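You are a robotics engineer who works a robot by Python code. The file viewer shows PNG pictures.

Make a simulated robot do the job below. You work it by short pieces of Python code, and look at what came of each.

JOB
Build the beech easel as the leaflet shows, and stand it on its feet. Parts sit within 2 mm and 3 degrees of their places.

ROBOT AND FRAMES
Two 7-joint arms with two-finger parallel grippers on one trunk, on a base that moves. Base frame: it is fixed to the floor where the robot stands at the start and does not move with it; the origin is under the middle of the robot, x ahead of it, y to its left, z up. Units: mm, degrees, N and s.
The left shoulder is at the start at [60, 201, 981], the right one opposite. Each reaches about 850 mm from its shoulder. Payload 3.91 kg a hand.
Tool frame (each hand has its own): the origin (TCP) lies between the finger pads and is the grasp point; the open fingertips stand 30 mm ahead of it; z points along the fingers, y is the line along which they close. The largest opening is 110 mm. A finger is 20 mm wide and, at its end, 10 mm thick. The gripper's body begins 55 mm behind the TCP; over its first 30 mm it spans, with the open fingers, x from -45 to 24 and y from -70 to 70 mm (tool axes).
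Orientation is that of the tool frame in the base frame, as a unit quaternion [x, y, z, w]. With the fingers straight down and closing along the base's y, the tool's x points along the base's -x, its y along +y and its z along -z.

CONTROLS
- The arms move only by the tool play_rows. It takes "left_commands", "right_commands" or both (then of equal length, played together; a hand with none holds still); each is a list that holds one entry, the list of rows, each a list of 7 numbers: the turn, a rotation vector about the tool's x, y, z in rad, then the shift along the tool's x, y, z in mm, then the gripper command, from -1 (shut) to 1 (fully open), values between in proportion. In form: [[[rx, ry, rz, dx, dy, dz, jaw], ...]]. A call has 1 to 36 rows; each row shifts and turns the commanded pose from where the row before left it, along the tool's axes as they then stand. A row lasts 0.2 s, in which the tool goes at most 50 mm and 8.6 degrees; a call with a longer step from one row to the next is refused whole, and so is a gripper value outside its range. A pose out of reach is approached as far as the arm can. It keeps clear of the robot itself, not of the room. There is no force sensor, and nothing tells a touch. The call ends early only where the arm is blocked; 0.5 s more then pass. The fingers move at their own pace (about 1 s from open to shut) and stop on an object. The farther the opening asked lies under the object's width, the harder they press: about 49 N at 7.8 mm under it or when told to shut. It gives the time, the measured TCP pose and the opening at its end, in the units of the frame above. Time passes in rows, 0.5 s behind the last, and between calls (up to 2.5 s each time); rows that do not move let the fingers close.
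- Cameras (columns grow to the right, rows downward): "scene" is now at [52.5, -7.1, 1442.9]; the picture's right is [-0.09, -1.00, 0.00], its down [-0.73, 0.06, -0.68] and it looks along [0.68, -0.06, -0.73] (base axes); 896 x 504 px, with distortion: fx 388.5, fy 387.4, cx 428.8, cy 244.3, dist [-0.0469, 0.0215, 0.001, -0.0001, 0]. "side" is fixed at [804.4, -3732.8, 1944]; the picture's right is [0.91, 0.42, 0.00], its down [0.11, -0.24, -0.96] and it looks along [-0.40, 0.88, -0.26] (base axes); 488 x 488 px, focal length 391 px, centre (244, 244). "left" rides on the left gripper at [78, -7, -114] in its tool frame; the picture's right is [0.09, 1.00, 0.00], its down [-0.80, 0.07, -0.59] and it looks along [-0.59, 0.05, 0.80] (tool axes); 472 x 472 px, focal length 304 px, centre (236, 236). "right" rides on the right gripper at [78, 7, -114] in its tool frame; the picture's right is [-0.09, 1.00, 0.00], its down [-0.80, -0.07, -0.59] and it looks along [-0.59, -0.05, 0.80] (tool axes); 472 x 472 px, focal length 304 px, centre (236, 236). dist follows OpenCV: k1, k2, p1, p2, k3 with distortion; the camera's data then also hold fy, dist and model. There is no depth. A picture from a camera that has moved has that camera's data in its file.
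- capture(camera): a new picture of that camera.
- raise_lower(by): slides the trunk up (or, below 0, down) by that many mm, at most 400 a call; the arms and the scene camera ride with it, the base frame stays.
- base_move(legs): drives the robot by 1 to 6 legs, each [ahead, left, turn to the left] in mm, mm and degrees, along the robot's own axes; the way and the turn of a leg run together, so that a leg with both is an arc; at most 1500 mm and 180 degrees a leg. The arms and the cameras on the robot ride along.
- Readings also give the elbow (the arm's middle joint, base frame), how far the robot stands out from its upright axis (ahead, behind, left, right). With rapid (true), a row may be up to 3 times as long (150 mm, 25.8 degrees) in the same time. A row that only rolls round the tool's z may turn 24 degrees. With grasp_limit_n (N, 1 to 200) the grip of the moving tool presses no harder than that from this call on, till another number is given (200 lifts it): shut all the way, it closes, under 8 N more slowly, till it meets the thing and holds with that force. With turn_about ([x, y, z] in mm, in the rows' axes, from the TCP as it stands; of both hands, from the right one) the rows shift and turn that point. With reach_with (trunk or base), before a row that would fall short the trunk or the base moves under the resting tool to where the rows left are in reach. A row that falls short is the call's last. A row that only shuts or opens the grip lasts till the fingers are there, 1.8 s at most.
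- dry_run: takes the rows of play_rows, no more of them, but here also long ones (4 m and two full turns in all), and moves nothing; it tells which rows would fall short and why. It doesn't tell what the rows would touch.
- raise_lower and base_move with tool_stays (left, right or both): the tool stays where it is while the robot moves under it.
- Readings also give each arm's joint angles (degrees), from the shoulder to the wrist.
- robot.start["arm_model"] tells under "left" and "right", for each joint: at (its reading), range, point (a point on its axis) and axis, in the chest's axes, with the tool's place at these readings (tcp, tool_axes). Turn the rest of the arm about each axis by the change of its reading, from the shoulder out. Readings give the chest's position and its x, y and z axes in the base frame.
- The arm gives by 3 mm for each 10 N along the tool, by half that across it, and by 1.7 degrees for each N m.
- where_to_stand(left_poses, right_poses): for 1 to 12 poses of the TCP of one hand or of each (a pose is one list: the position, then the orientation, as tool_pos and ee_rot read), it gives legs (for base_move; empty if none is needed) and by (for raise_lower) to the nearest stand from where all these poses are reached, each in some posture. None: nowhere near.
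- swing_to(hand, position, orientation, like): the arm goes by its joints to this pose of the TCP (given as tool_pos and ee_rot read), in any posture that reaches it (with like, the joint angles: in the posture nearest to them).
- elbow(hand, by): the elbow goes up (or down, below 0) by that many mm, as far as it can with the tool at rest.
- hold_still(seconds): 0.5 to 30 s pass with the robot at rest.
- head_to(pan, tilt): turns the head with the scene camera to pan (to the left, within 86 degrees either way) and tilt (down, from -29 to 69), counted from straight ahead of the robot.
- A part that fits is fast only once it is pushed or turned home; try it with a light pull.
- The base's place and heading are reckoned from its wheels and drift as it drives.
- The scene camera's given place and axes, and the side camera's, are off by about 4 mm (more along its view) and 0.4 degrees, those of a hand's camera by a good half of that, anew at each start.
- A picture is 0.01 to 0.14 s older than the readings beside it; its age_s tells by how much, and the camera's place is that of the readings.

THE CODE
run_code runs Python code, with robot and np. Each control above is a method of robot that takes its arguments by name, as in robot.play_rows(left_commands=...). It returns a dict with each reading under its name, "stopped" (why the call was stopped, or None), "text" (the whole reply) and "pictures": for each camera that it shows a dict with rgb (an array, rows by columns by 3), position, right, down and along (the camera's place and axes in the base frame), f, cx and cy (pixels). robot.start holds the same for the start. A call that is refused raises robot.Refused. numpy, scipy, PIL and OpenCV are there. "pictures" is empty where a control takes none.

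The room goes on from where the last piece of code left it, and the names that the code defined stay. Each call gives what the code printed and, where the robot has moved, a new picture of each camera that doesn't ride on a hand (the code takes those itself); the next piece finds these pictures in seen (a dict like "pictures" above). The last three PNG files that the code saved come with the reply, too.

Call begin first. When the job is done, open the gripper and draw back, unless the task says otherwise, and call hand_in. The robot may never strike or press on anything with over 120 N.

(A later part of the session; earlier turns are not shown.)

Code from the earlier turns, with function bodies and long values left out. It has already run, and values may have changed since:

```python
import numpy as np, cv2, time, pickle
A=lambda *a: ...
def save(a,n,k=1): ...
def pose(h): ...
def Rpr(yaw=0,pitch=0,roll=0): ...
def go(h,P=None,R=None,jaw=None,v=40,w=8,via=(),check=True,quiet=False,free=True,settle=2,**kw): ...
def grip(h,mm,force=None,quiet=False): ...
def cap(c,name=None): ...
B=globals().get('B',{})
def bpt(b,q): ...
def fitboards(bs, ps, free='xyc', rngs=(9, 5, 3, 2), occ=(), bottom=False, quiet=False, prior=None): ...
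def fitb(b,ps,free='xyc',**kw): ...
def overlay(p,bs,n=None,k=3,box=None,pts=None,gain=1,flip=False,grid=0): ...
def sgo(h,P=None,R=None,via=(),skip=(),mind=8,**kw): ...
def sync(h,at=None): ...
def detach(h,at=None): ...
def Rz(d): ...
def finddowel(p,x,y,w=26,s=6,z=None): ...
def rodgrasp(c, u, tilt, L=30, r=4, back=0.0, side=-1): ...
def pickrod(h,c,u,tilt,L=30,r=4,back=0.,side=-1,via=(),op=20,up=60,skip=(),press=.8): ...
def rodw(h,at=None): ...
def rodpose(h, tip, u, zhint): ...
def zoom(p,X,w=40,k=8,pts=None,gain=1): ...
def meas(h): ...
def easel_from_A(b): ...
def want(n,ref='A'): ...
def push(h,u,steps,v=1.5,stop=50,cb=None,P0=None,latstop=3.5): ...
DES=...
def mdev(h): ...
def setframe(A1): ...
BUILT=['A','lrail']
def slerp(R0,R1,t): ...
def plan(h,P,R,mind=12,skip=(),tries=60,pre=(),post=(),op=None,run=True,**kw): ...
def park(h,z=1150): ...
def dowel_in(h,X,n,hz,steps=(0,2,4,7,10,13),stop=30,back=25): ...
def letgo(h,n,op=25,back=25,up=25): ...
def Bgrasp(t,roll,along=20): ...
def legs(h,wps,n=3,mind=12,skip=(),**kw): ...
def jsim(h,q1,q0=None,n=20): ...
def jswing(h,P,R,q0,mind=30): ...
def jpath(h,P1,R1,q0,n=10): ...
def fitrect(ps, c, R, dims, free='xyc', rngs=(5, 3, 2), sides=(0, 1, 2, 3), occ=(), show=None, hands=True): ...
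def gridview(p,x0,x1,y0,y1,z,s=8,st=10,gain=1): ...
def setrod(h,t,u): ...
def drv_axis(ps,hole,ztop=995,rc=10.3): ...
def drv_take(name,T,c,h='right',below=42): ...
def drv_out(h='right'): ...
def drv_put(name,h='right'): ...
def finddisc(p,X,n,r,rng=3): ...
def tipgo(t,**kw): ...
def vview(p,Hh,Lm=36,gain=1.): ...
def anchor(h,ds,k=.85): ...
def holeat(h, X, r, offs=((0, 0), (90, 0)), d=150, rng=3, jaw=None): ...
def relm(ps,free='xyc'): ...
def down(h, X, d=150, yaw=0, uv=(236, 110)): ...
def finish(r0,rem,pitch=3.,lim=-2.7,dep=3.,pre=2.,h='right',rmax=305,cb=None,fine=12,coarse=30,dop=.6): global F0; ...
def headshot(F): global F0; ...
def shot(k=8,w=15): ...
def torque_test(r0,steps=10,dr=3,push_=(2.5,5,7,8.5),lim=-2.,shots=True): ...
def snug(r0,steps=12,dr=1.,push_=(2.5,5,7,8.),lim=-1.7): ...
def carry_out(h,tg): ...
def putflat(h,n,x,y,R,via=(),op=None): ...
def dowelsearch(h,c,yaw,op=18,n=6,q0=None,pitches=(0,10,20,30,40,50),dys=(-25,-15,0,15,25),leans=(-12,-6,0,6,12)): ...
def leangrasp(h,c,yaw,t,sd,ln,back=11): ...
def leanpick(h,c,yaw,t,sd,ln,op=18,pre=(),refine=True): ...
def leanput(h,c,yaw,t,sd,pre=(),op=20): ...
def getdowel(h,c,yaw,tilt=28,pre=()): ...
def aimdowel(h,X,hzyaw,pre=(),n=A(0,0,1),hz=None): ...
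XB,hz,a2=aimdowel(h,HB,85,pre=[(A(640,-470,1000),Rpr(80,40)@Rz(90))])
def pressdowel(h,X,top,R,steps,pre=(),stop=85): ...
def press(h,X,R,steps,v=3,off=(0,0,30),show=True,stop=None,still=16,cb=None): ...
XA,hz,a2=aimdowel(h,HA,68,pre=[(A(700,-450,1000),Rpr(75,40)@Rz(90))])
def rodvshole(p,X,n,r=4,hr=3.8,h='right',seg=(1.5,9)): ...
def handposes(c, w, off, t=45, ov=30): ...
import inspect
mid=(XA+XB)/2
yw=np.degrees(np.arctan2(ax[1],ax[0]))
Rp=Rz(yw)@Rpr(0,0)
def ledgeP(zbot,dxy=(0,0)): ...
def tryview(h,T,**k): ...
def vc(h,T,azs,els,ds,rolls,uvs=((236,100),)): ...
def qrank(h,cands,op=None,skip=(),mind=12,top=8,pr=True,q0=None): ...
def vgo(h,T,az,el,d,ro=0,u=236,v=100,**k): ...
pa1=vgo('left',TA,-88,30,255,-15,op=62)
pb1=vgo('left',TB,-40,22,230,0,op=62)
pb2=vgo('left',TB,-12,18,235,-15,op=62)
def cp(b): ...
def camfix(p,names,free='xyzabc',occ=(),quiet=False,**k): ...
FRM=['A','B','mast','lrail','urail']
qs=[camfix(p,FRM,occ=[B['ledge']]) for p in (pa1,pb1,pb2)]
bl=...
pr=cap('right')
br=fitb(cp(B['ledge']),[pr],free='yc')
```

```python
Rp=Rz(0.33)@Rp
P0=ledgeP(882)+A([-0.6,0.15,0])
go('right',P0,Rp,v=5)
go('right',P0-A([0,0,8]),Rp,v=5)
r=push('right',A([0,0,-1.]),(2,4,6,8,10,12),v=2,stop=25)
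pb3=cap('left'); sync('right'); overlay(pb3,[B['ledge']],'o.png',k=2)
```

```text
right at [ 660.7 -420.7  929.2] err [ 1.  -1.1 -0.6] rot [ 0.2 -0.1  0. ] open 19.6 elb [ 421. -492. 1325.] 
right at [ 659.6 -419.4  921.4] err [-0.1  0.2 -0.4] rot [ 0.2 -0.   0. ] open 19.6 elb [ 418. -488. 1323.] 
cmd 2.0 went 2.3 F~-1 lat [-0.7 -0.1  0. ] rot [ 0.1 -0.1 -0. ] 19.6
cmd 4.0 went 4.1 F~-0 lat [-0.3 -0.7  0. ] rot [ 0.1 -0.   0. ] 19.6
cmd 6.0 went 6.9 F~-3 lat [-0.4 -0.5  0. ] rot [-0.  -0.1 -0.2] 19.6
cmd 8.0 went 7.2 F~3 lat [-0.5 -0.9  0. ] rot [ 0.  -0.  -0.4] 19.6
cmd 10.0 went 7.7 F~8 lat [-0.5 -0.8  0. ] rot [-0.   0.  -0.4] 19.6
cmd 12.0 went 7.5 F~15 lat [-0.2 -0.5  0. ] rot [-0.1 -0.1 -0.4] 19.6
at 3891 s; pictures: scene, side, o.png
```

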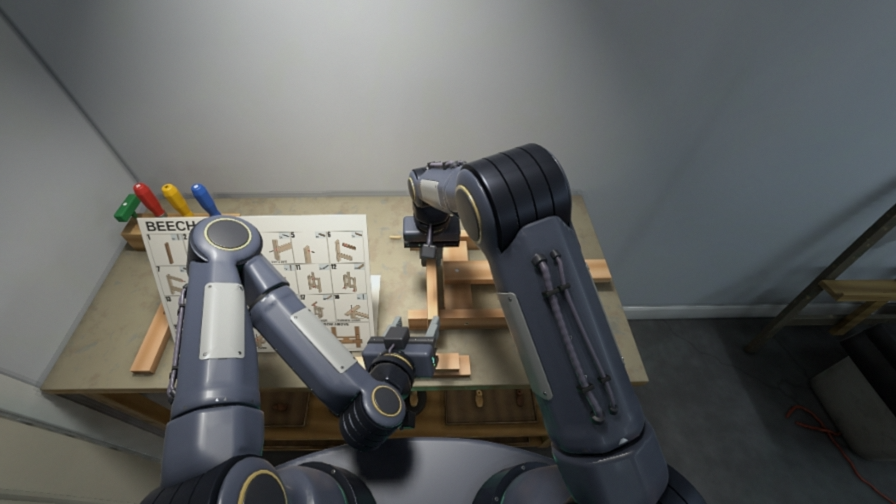

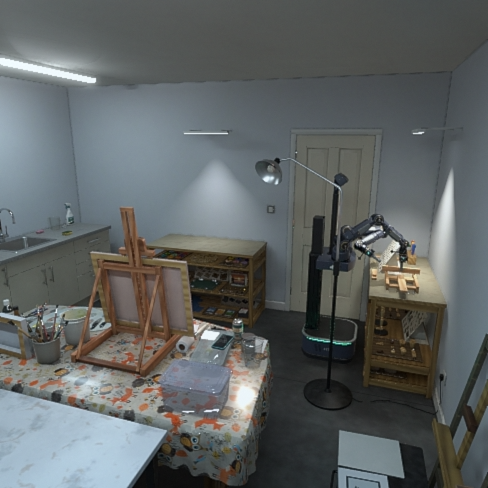

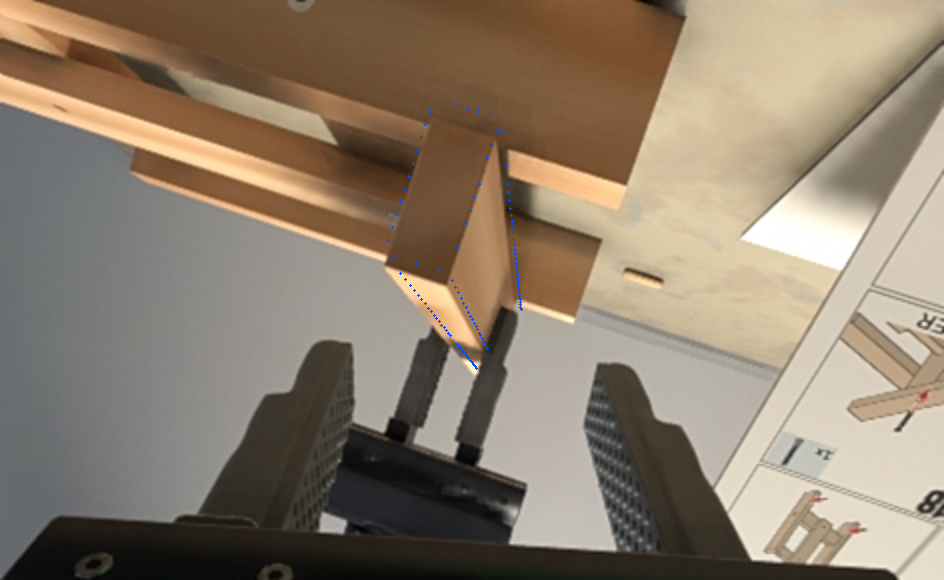

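```python
r=push('right',A([0,0,-1.]),(15,18,21,24,27),v=2,stop=60,P0=P0-A([0,0,8]))
pb3=cap('left'); 
b_=cp(B['ledge'])
q=camfix(pb3,FRM,occ=[B['ledge']])
b_['c'][2]=856+22.5+7
bl=fitb(b_,[q],free='yz'); print(bpt(bl,[-110,22.5,0])-XB)
overlay(q,[bl],'o.png',k=2)
```

```text
cmd 15.0 went 9.2 F~19 lat [-0. -0.  0.] rot [-0.1 -0.  -0.4] 19.6
cmd 18.0 went 9.9 F~27 lat [-0.4 -0.6  0. ] rot [-0.2 -0.1 -0.4] 19.6
cmd 21.0 went 11.2 F~33 lat [-0.8 -0.9  0. ] rot [-0.1 -0.  -0.5] 19.6
cmd 24.0 went 12.2 F~39 lat [ 0.3 -1.1  0. ] rot [-0.1 -0.  -0.4] 19.6
cmd 27.0 went 13.2 F~46 lat [-0.8 -0.1  0. ] rot [-0.1 -0.1 -0.3] 19.6
fit xyzabc [ 2.63 -1.08  0.03 -0.09 -0.01 -0.15] n 203 inl 0.97 c [ 768.8 -541.5  827.5] d [339.4  56.   20. ] ax [-0.006 -1.     0.002]
fit yz [ 0.73 -1.96] n 116 inl 0.7 c [ 656.9 -418.8  883.5] d [300.  45.  20.] ax [1.    0.007 0.   ]
[-0.689  0.314  5.238]
at 3895 s; pictures: scene, side, o.png
```

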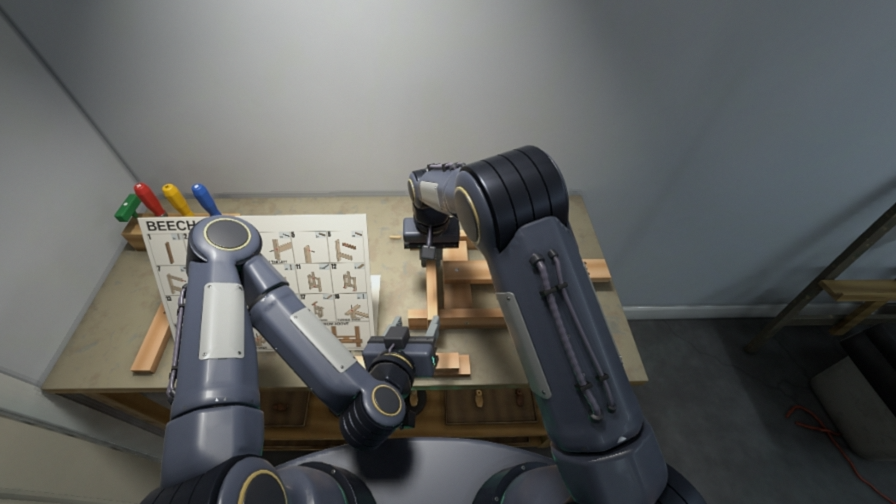

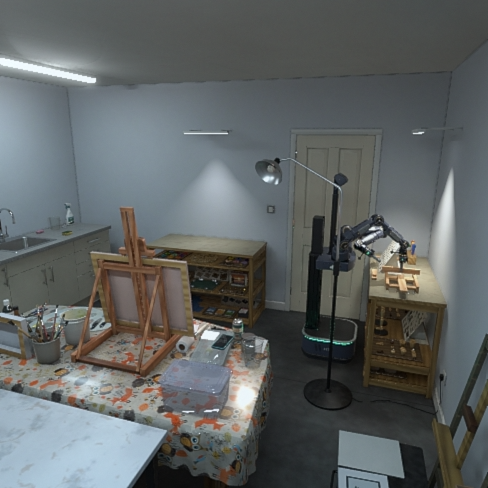

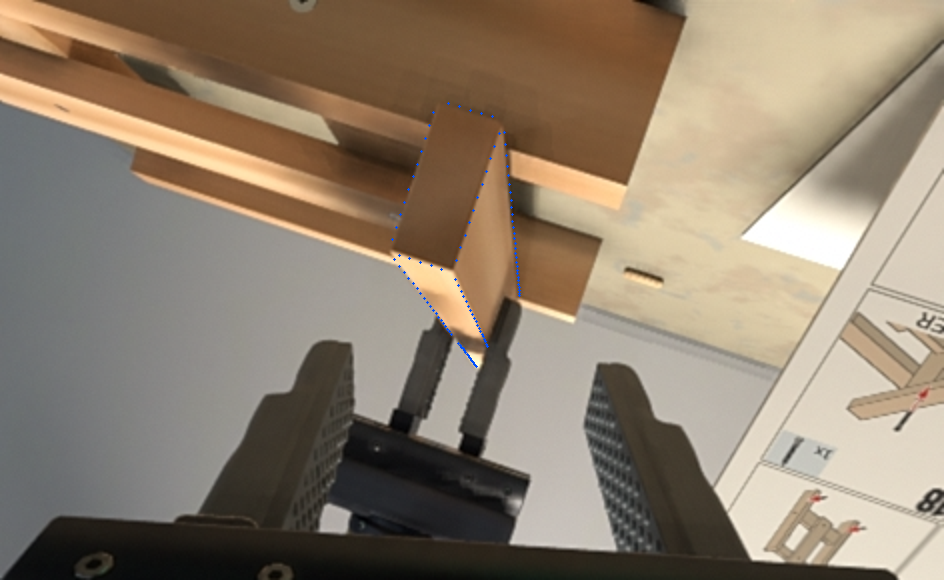

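```python
Pq=P0-A([0,0,8])
r=push('right',A([0,0,-1.]),(30,33,35),v=2,stop=66,P0=Pq)
Pm=pose('right')[0]
go('right',A([Pq[0],Pq[1],Pm[2]]),Rp,v=8,free=False)
grip('right',40)
detach('right')
B['ledge']['c']=A([mid[0],mid[1],856+22.5+2.5]); B['ledge']['R']=Rz(yw)@A([[1,0,0],[0,0,1],[0,-1,0.]])
go('right',A([Pq[0],Pq[1],Pm[2]+55]),Rp,v=20)
grip('right',0)
pb3=cap('left'); q=camfix(pb3,FRM,occ=[B['ledge']])
bl=fitb(cp(B['ledge']),[q],free='yz'); print(bpt(bl,[-110,22.5,0])-XB)
overlay(q,[bl],'o.png',k=2)
```

```text
cmd 30.0 went 14.0 F~53 lat [-1.  -0.4  0. ] rot [-0.1  0.  -0.4] 19.6
cmd 33.0 went 14.7 F~61 lat [ 0.5 -0.7  0. ] rot [-0.1 -0.2 -0.3] 19.6
cmd 35.0 went 15.6 F~65 lat [ 0.1 -0.4  0. ] rot [-0.1 -0.3 -0.3] 19.6
right at [ 658.9 -420.   906.5] err [-0.8 -0.4  0. ] rot [-0.  -0.2 -0.3] open 19.6 elb [ 427. -488. 1315.] 
right opening 39.4 dev [-0.4 -0.9 -0.5] [0.  0.2 0. ]
right at [ 660.2 -419.   960.6] err [ 0.5  0.6 -0.9] rot [0.  0.2 0. ] open 39.4 elb [ 412. -496. 1342.] 
right opening 0.0 dev [ 0.4 -0.1 -0.5] [0.  0.2 0. ]
fit xyzabc [ 2.9  -1.03  0.18 -0.02 -0.15 -0.11] n 199 inl 0.97 c [ 769.1 -541.4  827.7] d [339.4  56.   20. ] ax [-0.005 -1.     0.   ]
fit yz [-0.2  -0.11] n 168 inl 0.93 c [ 657.5 -420.   880.9] d [300.  45.  20.] ax [1.    0.001 0.   ]
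[-0.075 -0.201  2.59 ]
at 3904 s; pictures: scene, side, o.png
```

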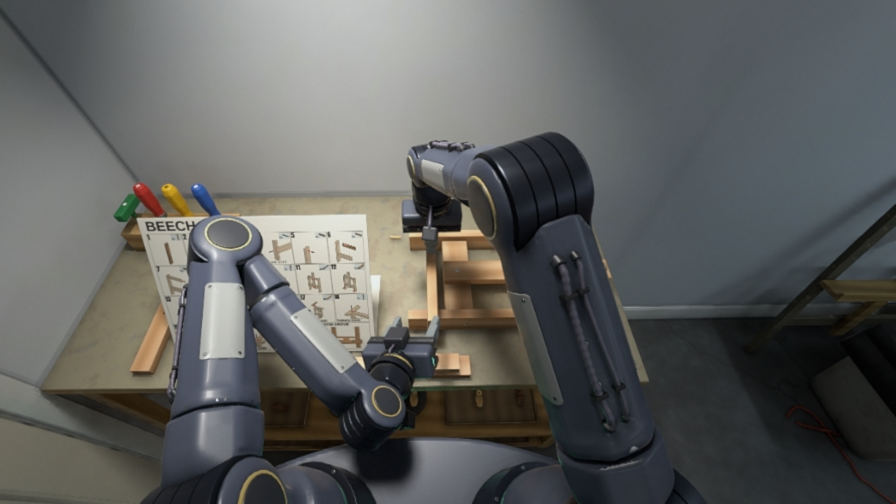

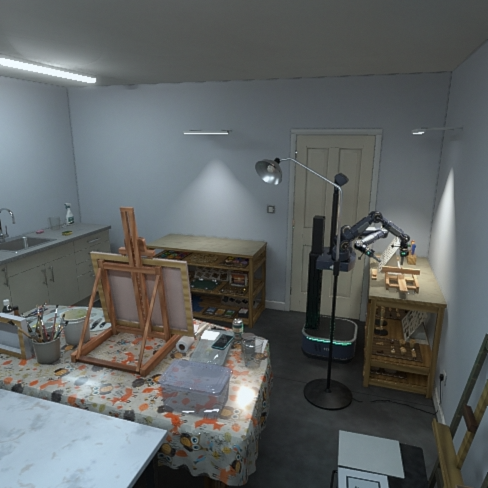

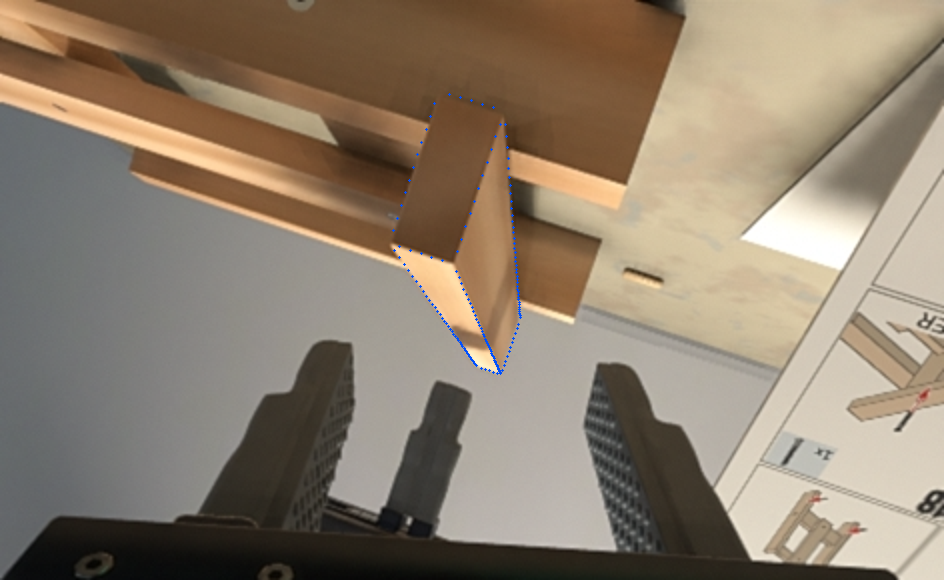

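```python
park('left')
top=856+45+2.5
for x in (767,755,740):
    c=[((x,pt),A([x,mid[1],top])-Rpr(0,pt)@A([0,0,30]),Rpr(0,pt)) for pt in (0,6,12,18)]
    qrank('right',c,op=0,skip=('ledge',))
```

```text
plan left try 0 {}
left home None [-7.0, -11.1, 7.3, 113.5, -21.2, 73.3, 18.1]
(767, 0) 34 {'dA': (34, 'hand'), 'A': (48, 'hand'), 'lrail': (70, 'hand')} [-17, 81, 1, 31, -20, 76, 22]
(767, 6) 33 {'dA': (33, 'hand'), 'A': (47, 'hand'), 'lrail': (69, 'hand')} [-18, 75, 0, 44, -23, 64, 26]
(767, 12) 32 {'dA': (32, 'hand'), 'A': (46, 'hand'), 'lrail': (68, 'hand')} [-18, 71, -1, 54, -28, 53, 31]
(767, 18) 31 {'dA': (31, 'hand'), 'A': (45, 'hand'), 'lrail': (67, 'hand')} [-19, 68, -1, 62, -34, 44, 38]
4 of 4
(755, 0) 34 {'dA': (34, 'hand'), 'A': (48, 'hand'), 'lrail': (70, 'hand')} [-17, 78, 0, 37, -20, 72, 24]
(755, 6) 35 {'dA': (35, 'hand'), 'A': (48, 'hand'), 'lrail': (69, 'hand')} [-18, 73, 0, 49, -24, 61, 28]
(755, 12) 35 {'dA': (35, 'hand'), 'A': (47, 'hand'), 'lrail': (68, 'hand')} [-19, 69, -1, 58, -28, 51, 33]
(755, 18) 35 {'dA': (35, 'hand'), 'A': (46, 'hand'), 'lrail': (67, 'hand')} [-20, 66, -1, 66, -35, 42, 40]
4 of 4
(740, 0) 36 {'dA': (36, 'hand'), 'A': (48, 'hand'), 'lrail': (70, 'hand')} [-18, 74, 0, 45, -21, 69, 25]
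(740, 6) 37 {'dA': (37, 'hand'), 'A': (49, 'hand'), 'lrail': (69, 'hand')} [-18, 70, 0, 55, -24, 58, 29]
(740, 12) 38 {'dA': (38, 'hand'), 'A': (51, 'hand'), 'leaflet': (65, 'hand')} [-19, 67, -1, 63, -29, 49, 35]
(740, 18) 39 {'dA': (39, 'hand'), 'A': (51, 'hand'), 'leaflet': (60, 'hand')} [-20, 64, -2, 70, -36, 40, 42]
4 of 4
at 3911 s; pictures: scene, side
```

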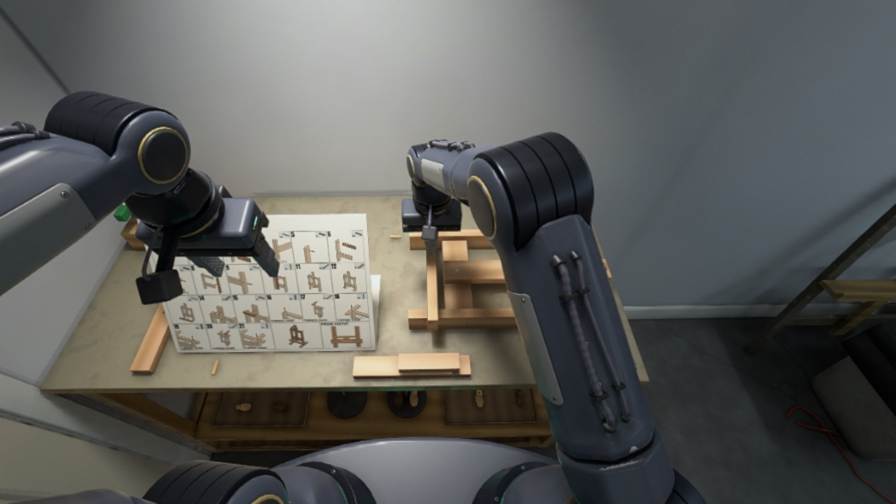

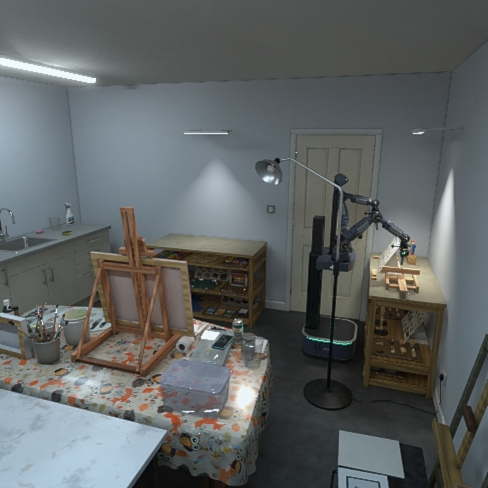

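```python
R0_=Rpr(0,0)
def pressat(h,X,R,steps,stop=70,skip=(),up=20):
    P=X-R@A([0,0,30.])
    sgo(h,P+A([0,0,up]),R,skip=skip,quiet=True)
    r=press(h,X,R,steps,stop=stop)
    go(h,P+A([0,0,up]),R,v=15,quiet=True)
    return r
r=pressat('right',A([555,mid[1],top]),R0_,(-2,2,6,10,13,16,19,22),skip=('ledge',))
r=pressat('right',A([755,mid[1],top]),R0_,(-2,2,6,10,13,16,19,22),skip=('ledge',))
```

```text
cmd -2.0 went -1.8 F~-1 lat [1.  1.1]
cmd 2.0 went -1.1 F~10 lat [0.4 0.8]
cmd 6.0 went -1.3 F~24 lat [0.6 0.8]
cmd 10.0 went -0.0 F~33 lat [1.  0.7]
cmd 13.0 went 0.6 F~41 lat [1.9 0.4]
cmd 16.0 went 1.5 F~48 lat [1.6 0. ]
cmd 19.0 went 2.4 F~55 lat [1.7 1.4]
cmd 22.0 went 2.8 F~64 lat [1.8 1.4]
cmd -2.0 went -0.5 F~-5 lat [0.4 1.2]
cmd 2.0 went -0.2 F~7 lat [0.6 1.6]
cmd 6.0 went -0.4 F~21 lat [-0.9  1.4]
cmd 10.0 went 0.5 F~32 lat [-0.7  0.7]
cmd 13.0 went 1.0 F~40 lat [-0.9  0.8]
cmd 16.0 went 1.2 F~49 lat [0.4 1.1]
cmd 19.0 went 1.6 F~58 lat [0.3 1. ]
at 3931 s; pictures: scene, side
```

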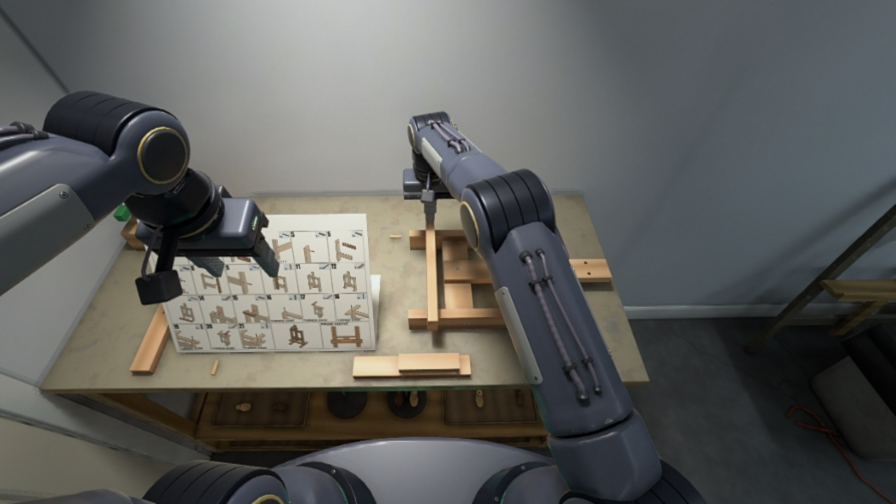

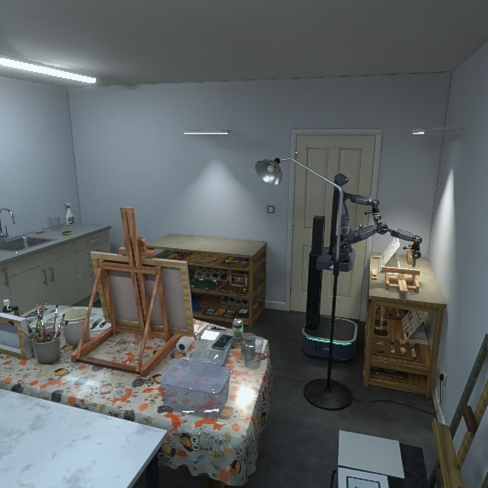

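```python
r=pressat('right',A([555,mid[1],901]),R0_,(-3,0,3,8,13,17,20,22),skip=('ledge',))
r=pressat('right',A([757,mid[1],901]),R0_,(-3,0,3,8,13,17,20,22),skip=('ledge',))
```

```text
cmd -3.0 went -2.4 F~-2 lat [0.7 1.8]
cmd 0.0 went -0.5 F~2 lat [0.5 0.9]
cmd 3.0 went -0.4 F~11 lat [0.5 0.9]
cmd 8.0 went -0.4 F~28 lat [0.5 0.9]
cmd 13.0 went -0.3 F~44 lat [0.5 0.9]
cmd -3.0 went -2.3 F~-2 lat [-0.3  0.5]
cmd 0.0 went 0.1 F~-0 lat [-0.4  0.2]
cmd 3.0 went 0.2 F~9 lat [-0.4  0.2]
cmd 8.0 went 0.2 F~26 lat [-0.4  0.2]
cmd 13.0 went 0.2 F~43 lat [-0.4  0.3]
at 3947 s; pictures: scene, side
```

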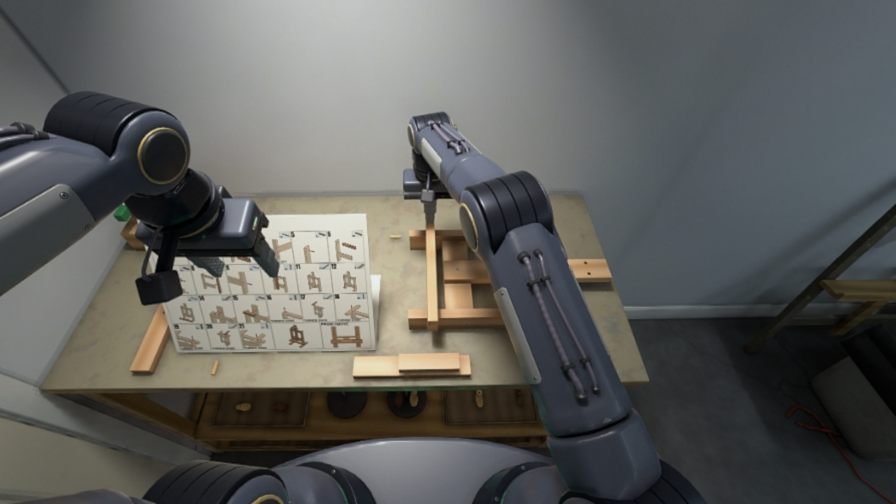

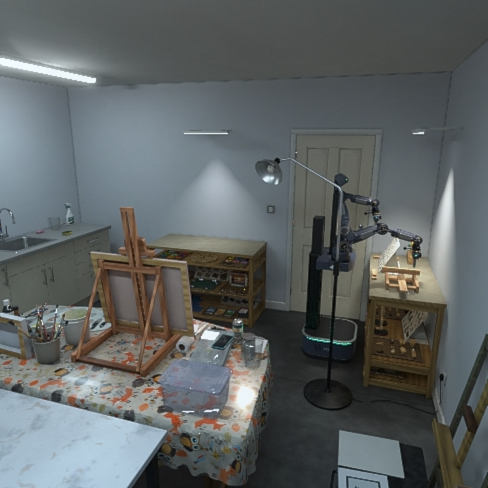

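```python
def pressat(h,X,R,steps,stop=70,skip=(),up=20,still=40):
    P=X-R@A([0,0,30.])
    sgo(h,P+A([0,0,up]),R,skip=skip,quiet=True)
    r=press(h,X,R,steps,stop=stop,still=still)
    go(h,P+A([0,0,up]),R,v=15,quiet=True)
    return r
r=pressat('right',A([757,mid[1]+0.5,901]),R0_,(-3,3,13,17,20),skip=('ledge',))
r=pressat('right',A([552,mid[1],901]),R0_,(-3,3,13,17,20),skip=('ledge',))
B['ledge']['c'][2]=856.1+22.5
for n in ('dA','dB'): B.pop(n,None)
BUILT.append('ledge')
print(type(DES), DES.keys() if hasattr(DES,'keys') else DES)
print(DES['mast'])
go('right',A([560,-470,1060]),R0_,quiet=True)
cb_=qrank('right',vc('right',XB+A([0,-10,0]),(40,60,80),(10,20,30),(180,210),(0,)),op=0)
```

```text
cmd -3.0 went -3.2 F~1 lat [0.6 0.6]
cmd 3.0 went 0.4 F~9 lat [0.1 0.7]
cmd 13.0 went 0.0 F~43 lat [0.6 0.7]
cmd 17.0 went 0.0 F~57 lat [0.6 0.7]
cmd 20.0 went 0.1 F~66 lat [0.6 0.7]
cmd -3.0 went -4.4 F~5 lat [1.1 0.6]
cmd 3.0 went 0.4 F~9 lat [-0.9  0. ]
cmd 13.0 went 0.5 F~42 lat [-0.9  0.1]
cmd 17.0 went 0.5 F~55 lat [-0.9  0.1]
cmd 20.0 went 0.5 F~65 lat [-0.9  0.1]
<class 'dict'> dict_keys(['A', 'lrail', 'urail', 'B', 'mast'])
{'c': array([ 99.65, -19.2 , 269.9 ]), 'R': array([[ 0., -1., -0.],
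       [ 0.,  0., -1.],
       [ 1.,  0.,  0.]]), 'd': array([380.6,  52. ,  18. ])}
(40, 10, 210, 0, 236, 100) 25 {'ledge': (25, 'hand'), 'B': (48, 'hand'), 'table': (67, 'hand')} [15, 59, 2, 138, -41, -67, -33]
(40, 20, 210, 0, 236, 100) 22 {'ledge': (22, 'hand'), 'B': (53, 'hand'), 'lrail': (77, 'hand')} [5, 50, 1, 139, -29, -53, -27]
(40, 30, 210, 0, 236, 100) 20 {'ledge': (20, 'hand'), 'B': (58, 'hand'), 'lrail': (80, 'hand')} [-8, 43, -3, 135, -22, -35, -20]
(60, 10, 210, 0, 236, 100) 36 {'ledge': (36, 'hand'), 'B': (45, 'hand'), 'table': (66, 'hand')} [66, 74, 52, 125, 2, 0, -112]
(60, 20, 210, 0, 236, 100) 31 {'ledge': (31, 'hand'), 'B': (52, 'hand'), 'lrail': (72, 'hand')} [52, 60, 46, 127, -15, -5, -79]
(60, 30, 210, 0, 236, 100) 26 {'ledge': (26, 'hand'), 'B': (58, 'hand'), 'lrail': (77, 'hand')} [33, 48, 35, 126, -13, -4, -64]
(80, 20, 210, 0, 236, 100) 36 {'ledge': (36, 'hand'), 'B': (46, 'hand'), 'lrail': (71, 'hand')} [25, 49, 15, 111, 50, 35, -144]
(80, 30, 210, 0, 236, 100) 30 {'ledge': (30, 'hand'), 'B': (58, 'hand'), 'lrail': (77, 'hand')} [21, 46, 20, 112, 34, 25, -121]
8 of 18
at 3964 s; pictures: scene, side
```

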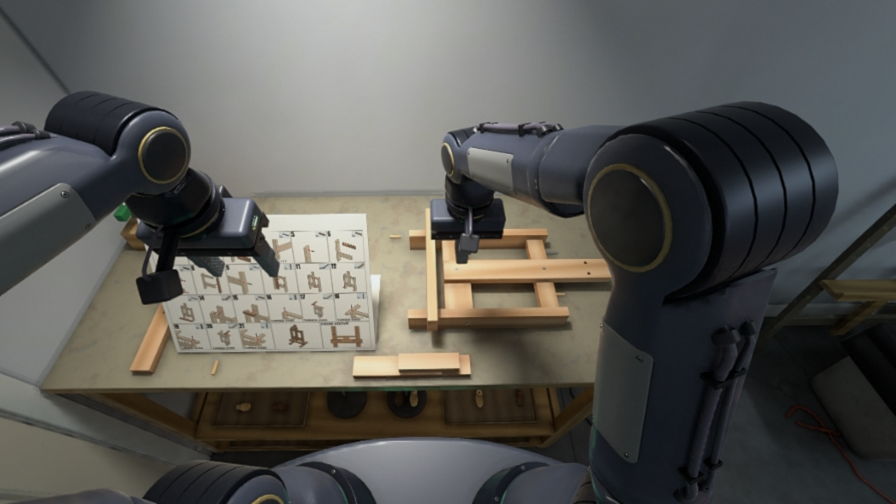

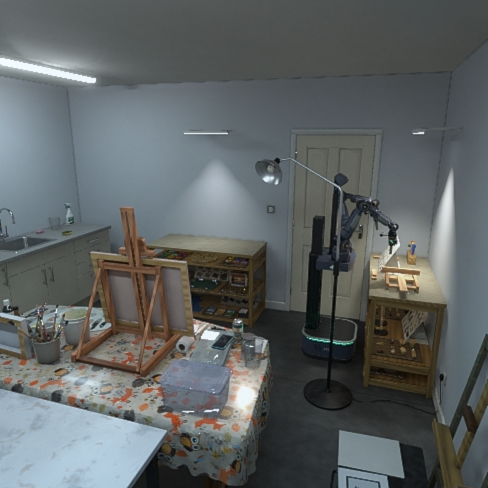

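```python
grip('right',60)
p1=vgo('right',XB+A([0,-10,0]),62,16,215,0,op=60)
z1=zoom(p1,XB+A([0,-10,0]),w=50,k=6)
p2=vgo('right',XA+A([0,-10,0]),62,22,225,0,op=60)
z2=zoom(p2,XA+A([0,-10,0]),w=50,k=6)
save(np.hstack([z1,z2]),'z.png')
overlay(p2,[B['ledge'],B['A']],'o.png',k=2)
```

```text
right opening 59.4 dev [ 1.3  0.2 -0.2] [-0.2  0.1 -0.1]
plan right try 0 {'ledge': (28, 'hand')}
plan right try 0 {'ledge': (27, 'hand')}
at 3970 s; pictures: scene, side, z.png, o.png
```

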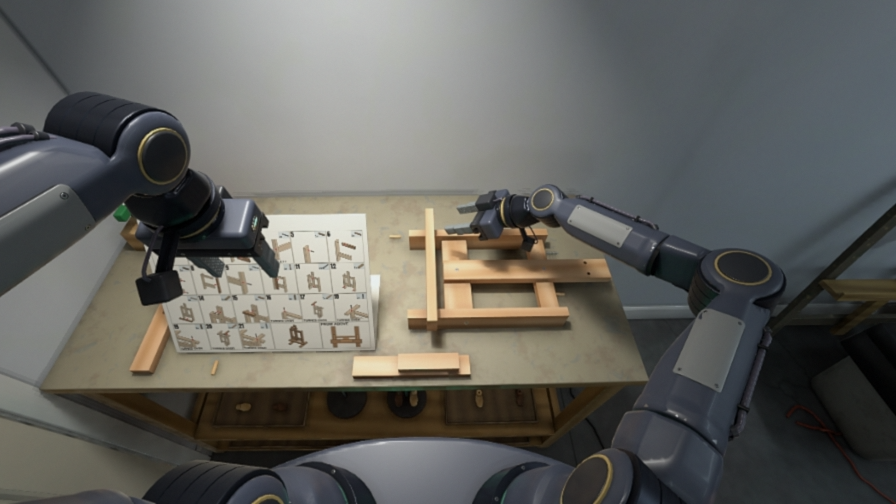

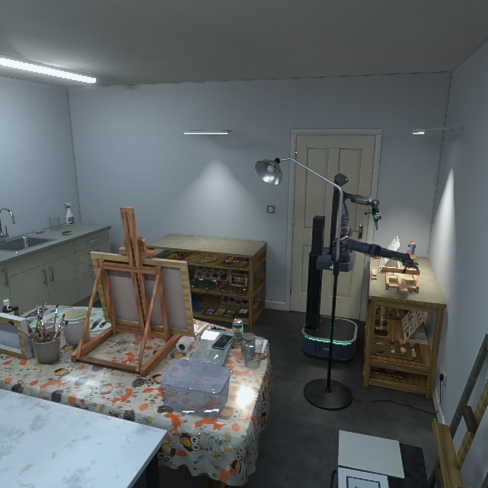

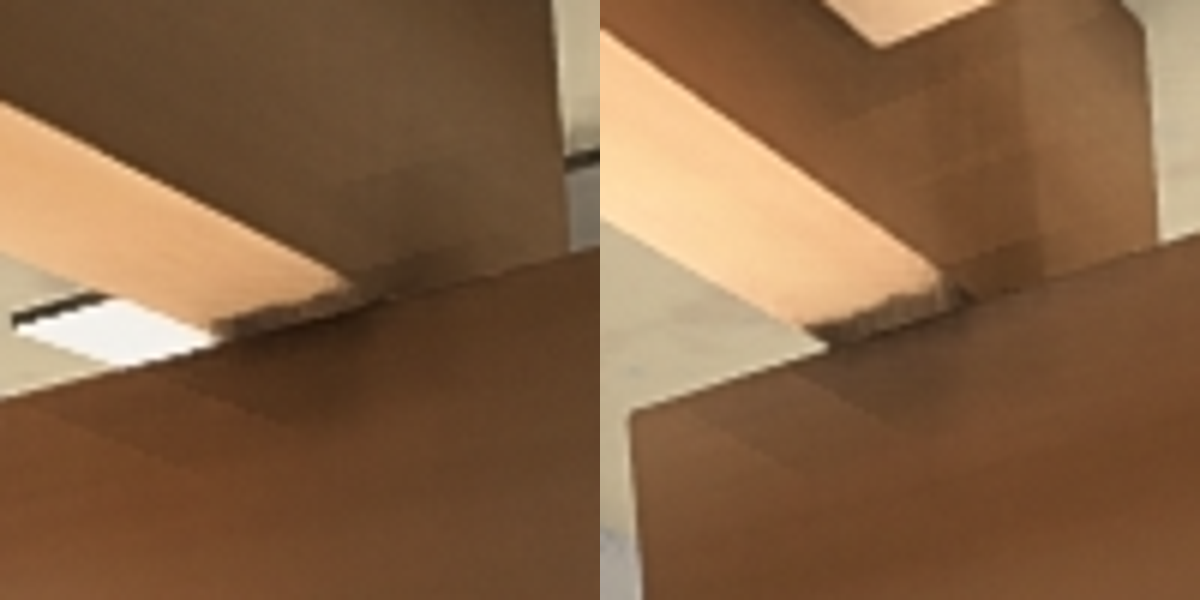

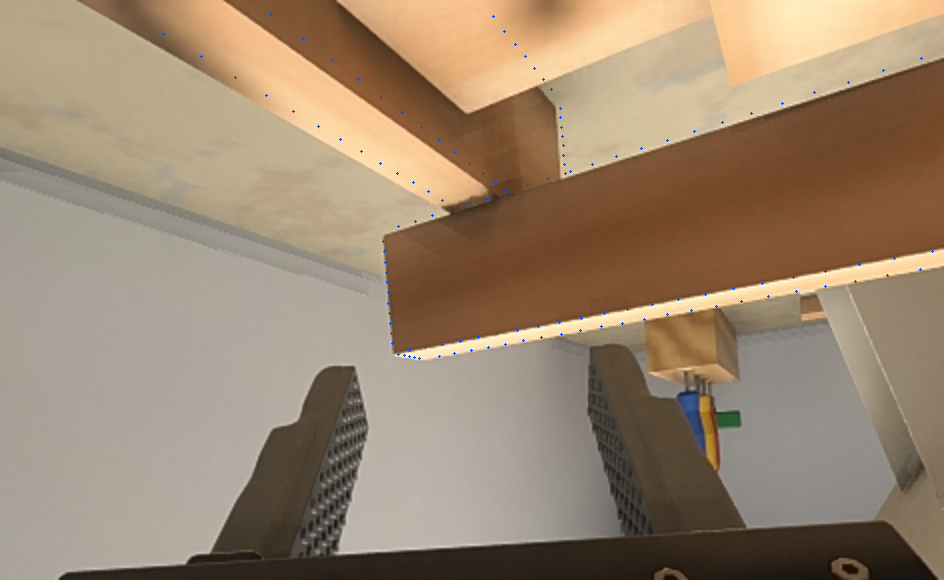

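```python
go('right',pose('right')[0]+A([0,-20,80]),pose('right')[1],quiet=True)
grip('right',0)
plan('right',A([548,-470,970]),R0_)
def tz(h,X,R,skip=(),n=2):
    out=[]
    P=X-R@A([0,0,30.])
    sgo(h,P+A([0,0,12]),R,skip=skip,quiet=True)
    go(h,P+A([0,0,3]),R,v=6,quiet=True)
    for d in (4,5,6)[:n+1]:
        go(h,P-A([0,0,d]),R,v=4,quiet=True,free=False)
        m=meas(h); m=m[0] if isinstance(m,tuple) else m
        out.append(m[2]-30)
    go(h,P+A([0,0,12]),R,v=10,quiet=True)
    return np.round(out,2)
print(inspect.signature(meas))
print('B',tz('right',A([547,-465,856.]),R0_,skip=('B',)))
go('right',A([547,-465,960]),R0_,quiet=True)
print('ledge B',tz('right',A([547,-420,901.]),R0_,skip=('ledge',)))
go('right',A([547,-420,960]),R0_,quiet=True)
```

```text
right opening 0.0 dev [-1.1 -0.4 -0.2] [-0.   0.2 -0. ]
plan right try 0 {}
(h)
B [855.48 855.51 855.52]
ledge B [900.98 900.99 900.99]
at 3988 s; pictures: scene, side
```

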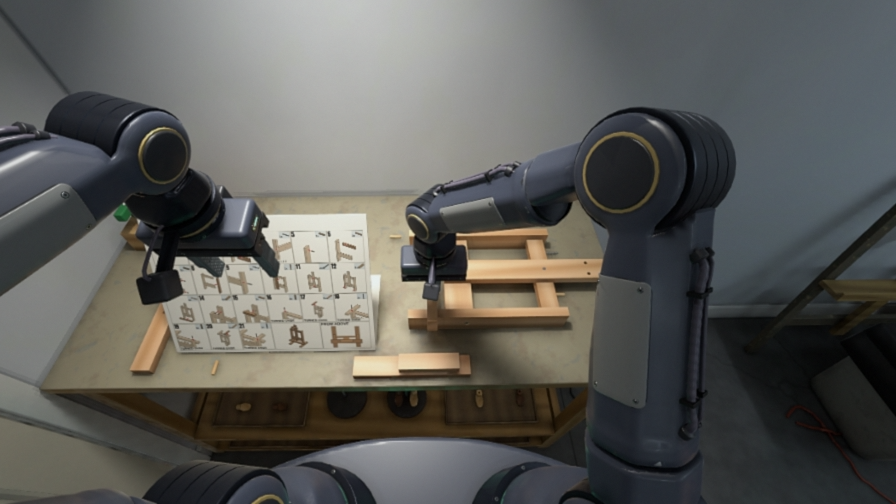

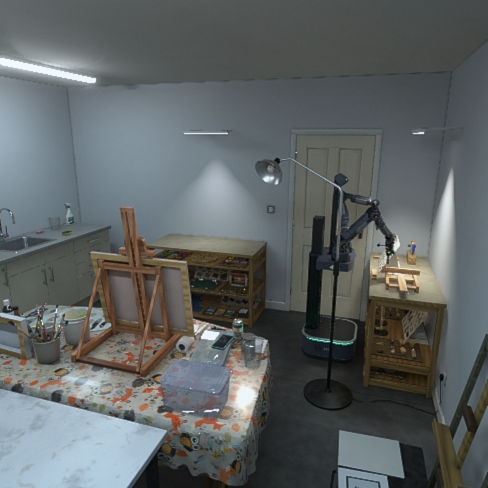

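```python
def tz(h,X,R,skip=(),n=3):
    out=[]
    P=X-R@A([0,0,30.])
    sgo(h,P+A([0,0,12]),R,skip=skip,quiet=True)
    for i in range(n):
        go(h,P+A([0,0,3]),R,v=8,quiet=True)
        go(h,P-A([0,0,4]),R,v=5,quiet=True,free=False)
        m=meas(h); m=m[0] if isinstance(m,tuple) else m
        out.append(m[2]-30)
    go(h,P+A([0,0,12]),R,v=10,quiet=True)
    return np.round(out,2), np.round(np.mean(out),2)
print('ledge B',tz('right',A([547,-420,901.]),R0_,skip=('ledge',)))
go('right',A([547,-465,950]),R0_,quiet=True)
print('B',tz('right',A([547,-465,856.]),R0_,skip=('B',)))
go('right',A([547,-465,960]),R0_,quiet=True)
go('right',A([764,-465,960]),R0_,quiet=True)
print('A',tz('right',A([764,-465,856.]),R0_,skip=('A',)))
go('right',A([764,-465,950]),R0_,quiet=True)
print('ledge A',tz('right',A([764,-420,901.]),R0_,skip=('ledge',)))
go('right',A([700,-450,1000]),R0_,quiet=True)
```

```text
ledge B (array([900.55, 900.48, 901.05]), np.float64(900.69))
B (array([855.77, 855.39, 855.77]), np.float64(855.64))
A (array([855.56, 855.97, 856.32]), np.float64(855.95))
ledge A (array([900.82, 901.21, 901.37]), np.float64(901.13))
at 4023 s; pictures: scene, side
```

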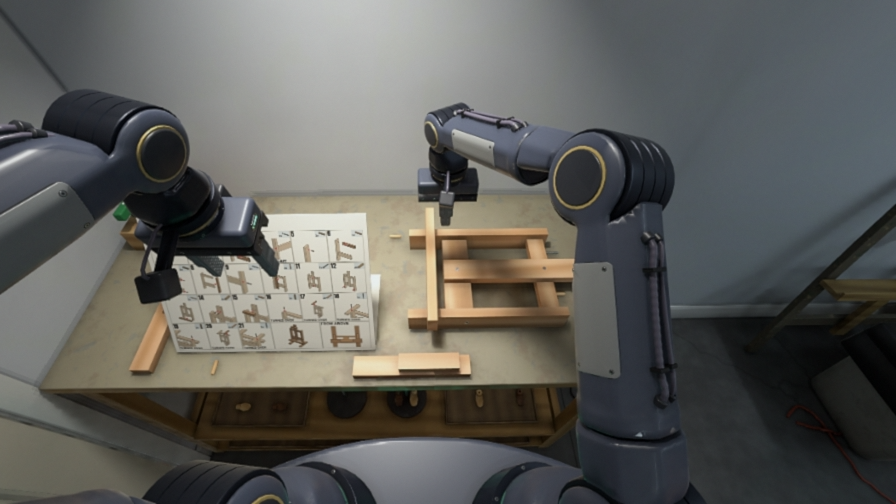

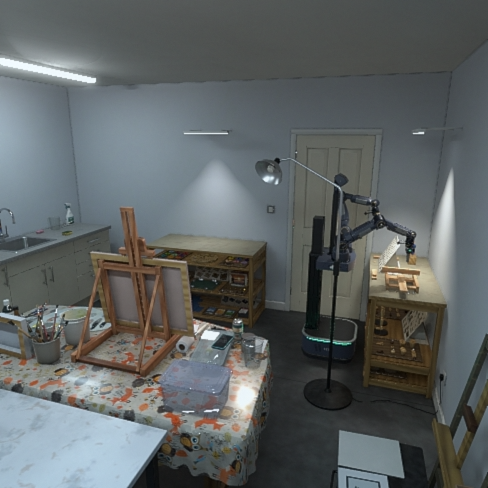

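```python
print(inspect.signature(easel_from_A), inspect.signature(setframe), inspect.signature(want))
for n in DES: print(n, DES[n]['c'], DES[n]['d'])
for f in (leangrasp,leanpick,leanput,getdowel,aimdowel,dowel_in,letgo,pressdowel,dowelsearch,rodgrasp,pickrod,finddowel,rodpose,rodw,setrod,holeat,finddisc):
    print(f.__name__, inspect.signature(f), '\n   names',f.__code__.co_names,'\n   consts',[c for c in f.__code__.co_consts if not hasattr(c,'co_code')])
```

```text
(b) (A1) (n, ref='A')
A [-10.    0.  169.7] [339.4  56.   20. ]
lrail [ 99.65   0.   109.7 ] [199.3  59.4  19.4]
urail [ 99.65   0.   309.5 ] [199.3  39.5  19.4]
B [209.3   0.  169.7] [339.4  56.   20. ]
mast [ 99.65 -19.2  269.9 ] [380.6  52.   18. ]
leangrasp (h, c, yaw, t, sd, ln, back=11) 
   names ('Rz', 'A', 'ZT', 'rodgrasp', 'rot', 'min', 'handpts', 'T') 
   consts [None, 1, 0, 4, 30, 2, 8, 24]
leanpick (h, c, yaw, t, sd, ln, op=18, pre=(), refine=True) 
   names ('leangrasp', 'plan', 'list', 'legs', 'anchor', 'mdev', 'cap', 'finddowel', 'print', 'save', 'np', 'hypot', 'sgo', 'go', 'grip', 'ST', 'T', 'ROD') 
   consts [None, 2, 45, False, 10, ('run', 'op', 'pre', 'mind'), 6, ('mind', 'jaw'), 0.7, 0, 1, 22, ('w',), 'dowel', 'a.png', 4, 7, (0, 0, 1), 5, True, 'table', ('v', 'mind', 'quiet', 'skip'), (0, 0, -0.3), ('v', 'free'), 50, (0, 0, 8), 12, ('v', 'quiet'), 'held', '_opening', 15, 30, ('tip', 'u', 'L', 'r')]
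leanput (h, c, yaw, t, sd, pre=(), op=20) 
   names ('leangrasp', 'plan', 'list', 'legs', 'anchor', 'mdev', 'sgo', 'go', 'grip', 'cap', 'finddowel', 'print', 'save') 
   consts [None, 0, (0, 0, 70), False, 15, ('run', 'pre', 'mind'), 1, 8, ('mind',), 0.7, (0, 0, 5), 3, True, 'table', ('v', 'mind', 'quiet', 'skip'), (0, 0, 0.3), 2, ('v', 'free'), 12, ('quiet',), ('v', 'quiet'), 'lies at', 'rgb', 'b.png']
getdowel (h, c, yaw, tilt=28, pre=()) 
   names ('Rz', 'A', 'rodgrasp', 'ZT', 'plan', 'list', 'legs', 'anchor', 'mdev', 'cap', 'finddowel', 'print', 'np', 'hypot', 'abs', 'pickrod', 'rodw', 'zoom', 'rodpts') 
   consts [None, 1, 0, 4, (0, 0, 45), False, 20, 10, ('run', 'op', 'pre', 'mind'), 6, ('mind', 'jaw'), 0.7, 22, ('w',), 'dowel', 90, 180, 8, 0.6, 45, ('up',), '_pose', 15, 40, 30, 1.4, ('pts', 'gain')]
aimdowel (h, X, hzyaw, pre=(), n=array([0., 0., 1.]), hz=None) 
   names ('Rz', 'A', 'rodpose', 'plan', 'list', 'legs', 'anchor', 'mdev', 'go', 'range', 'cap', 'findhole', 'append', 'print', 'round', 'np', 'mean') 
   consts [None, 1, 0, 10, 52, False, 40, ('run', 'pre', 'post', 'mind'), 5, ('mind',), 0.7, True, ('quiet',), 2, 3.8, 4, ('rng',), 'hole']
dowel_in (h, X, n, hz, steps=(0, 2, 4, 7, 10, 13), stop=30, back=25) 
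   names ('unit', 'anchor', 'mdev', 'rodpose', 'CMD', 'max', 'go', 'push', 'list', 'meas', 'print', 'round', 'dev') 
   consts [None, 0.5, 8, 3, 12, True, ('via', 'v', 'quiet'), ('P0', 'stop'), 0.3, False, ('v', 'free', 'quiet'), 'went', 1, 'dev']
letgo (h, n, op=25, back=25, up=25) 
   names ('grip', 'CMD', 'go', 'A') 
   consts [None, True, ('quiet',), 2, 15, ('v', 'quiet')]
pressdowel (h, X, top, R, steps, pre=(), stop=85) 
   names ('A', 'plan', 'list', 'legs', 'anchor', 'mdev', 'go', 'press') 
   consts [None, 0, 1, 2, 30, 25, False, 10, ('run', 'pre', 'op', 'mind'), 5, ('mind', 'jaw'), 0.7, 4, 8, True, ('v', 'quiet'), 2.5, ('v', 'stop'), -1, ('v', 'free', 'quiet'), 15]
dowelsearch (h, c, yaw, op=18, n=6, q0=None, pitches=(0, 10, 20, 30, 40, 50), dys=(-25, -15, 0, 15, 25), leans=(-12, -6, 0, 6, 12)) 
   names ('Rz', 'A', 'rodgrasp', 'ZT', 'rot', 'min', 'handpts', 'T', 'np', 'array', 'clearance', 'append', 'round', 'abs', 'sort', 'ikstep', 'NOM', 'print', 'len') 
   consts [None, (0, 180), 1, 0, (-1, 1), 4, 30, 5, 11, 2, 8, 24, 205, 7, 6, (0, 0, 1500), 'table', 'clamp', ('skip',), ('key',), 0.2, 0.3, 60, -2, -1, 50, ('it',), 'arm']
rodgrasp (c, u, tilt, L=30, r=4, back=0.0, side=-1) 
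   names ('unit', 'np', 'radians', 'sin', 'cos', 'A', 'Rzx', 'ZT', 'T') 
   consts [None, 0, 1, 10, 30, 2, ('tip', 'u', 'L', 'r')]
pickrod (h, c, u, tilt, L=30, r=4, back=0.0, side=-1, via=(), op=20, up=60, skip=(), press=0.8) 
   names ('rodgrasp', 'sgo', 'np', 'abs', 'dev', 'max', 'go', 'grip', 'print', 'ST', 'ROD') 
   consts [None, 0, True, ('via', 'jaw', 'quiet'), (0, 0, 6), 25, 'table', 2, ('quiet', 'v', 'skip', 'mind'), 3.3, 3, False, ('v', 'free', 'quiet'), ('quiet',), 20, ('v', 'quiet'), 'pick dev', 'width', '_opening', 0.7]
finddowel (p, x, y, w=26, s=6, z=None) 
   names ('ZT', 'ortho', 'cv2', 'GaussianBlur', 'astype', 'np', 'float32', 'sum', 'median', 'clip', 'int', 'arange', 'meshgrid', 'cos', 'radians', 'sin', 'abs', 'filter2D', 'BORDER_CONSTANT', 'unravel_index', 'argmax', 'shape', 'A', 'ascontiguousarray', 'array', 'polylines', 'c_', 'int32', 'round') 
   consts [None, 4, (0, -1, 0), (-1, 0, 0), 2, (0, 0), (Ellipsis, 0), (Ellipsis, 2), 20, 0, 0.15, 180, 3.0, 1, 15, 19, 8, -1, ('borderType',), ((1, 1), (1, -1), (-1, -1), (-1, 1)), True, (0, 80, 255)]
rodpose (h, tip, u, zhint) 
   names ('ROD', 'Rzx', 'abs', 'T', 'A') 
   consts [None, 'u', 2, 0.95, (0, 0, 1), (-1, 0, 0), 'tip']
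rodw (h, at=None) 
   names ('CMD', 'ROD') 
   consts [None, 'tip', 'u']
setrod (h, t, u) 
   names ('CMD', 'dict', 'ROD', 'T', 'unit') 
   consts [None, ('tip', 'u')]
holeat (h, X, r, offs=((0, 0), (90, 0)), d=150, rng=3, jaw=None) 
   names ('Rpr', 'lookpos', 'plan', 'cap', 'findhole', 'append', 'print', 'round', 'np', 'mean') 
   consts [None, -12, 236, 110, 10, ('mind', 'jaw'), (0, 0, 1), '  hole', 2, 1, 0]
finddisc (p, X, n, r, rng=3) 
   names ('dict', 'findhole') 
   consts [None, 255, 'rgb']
at 4023 s; pictures: none, as the robot has not moved
```

```python
E=easel_from_A(B['A']); print(E)
Eo,ER=(E if np.ndim(E[0])==1 else E[::-1]) if not isinstance(E,dict) else (E['c'],E['R'])
DES['ledge']={'c':ER.T@(B['ledge']['c']-Eo),'R':ER.T@B['ledge']['R'],'d':A([300.,45,20])}
print(DES['ledge'])
print([k for k in B])
park('right')
print('D2 left'); dowelsearch('left',A([800.7,-332.7]),93)
print('D7 left'); dowelsearch('left',A([455,30]),0)
print('D4 right'); dowelsearch('right',A([620,-720]),90)
```

```text
(array([ 756.68 , -370.34 ,  827.495]), array([[-1.   ,  0.001, -0.003],
       [ 0.003, -0.   , -1.   ],
       [-0.001, -1.   ,  0.   ]]))
{'c': array([ 99.003, -51.154,  49.725]), 'R': array([[-1.   ,  0.001,  0.004],
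       [ 0.001,  1.   , -0.   ],
       [-0.004, -0.   , -1.   ]]), 'd': array([300.,  45.,  20.])}
['A', 'mast', 'lrail', 'f1', 'B', 'f2', 'ledge', 'clamp', 'urail']
plan right try 0 {}
right home None [-9.9, -10.5, 4.9, 113.4, -21.6, 73.2, 18.5]
D2 left
D7 left
(np.float64(25.4), 'leaflet', 0, 50, -1, 0) arm leaflet 25 hand [ 73.  49.   3. 124. -58. -47. -19.]
(np.float64(25.4), 'leaflet', 0, 50, 1, 0) arm leaflet 25 hand [ 122.   79.   63.  124. -155.   17. -137.]
(np.float64(25.1), 'leaflet', 0, 50, -1, 6) arm leaflet 25 hand [ 66.  49.  -3. 127. -50. -54. -27.]
(np.float64(25.1), 'leaflet', 0, 50, 1, -6) arm leaflet 25 hand [ 120.   74.   60.  122. -149.   10. -134.]
(np.float64(24.2), 'leaflet', 0, 50, -1, -6) arm leaflet 24 hand [ 86.  50.  17. 122. -67. -36. -13.]
(np.float64(24.2), 'leaflet', 0, 50, 1, 6) arm leaflet 24 hand [ 122.   81.   62.  126. -164.   24. -134.]
D4 right
at 4027 s; pictures: scene, side
```

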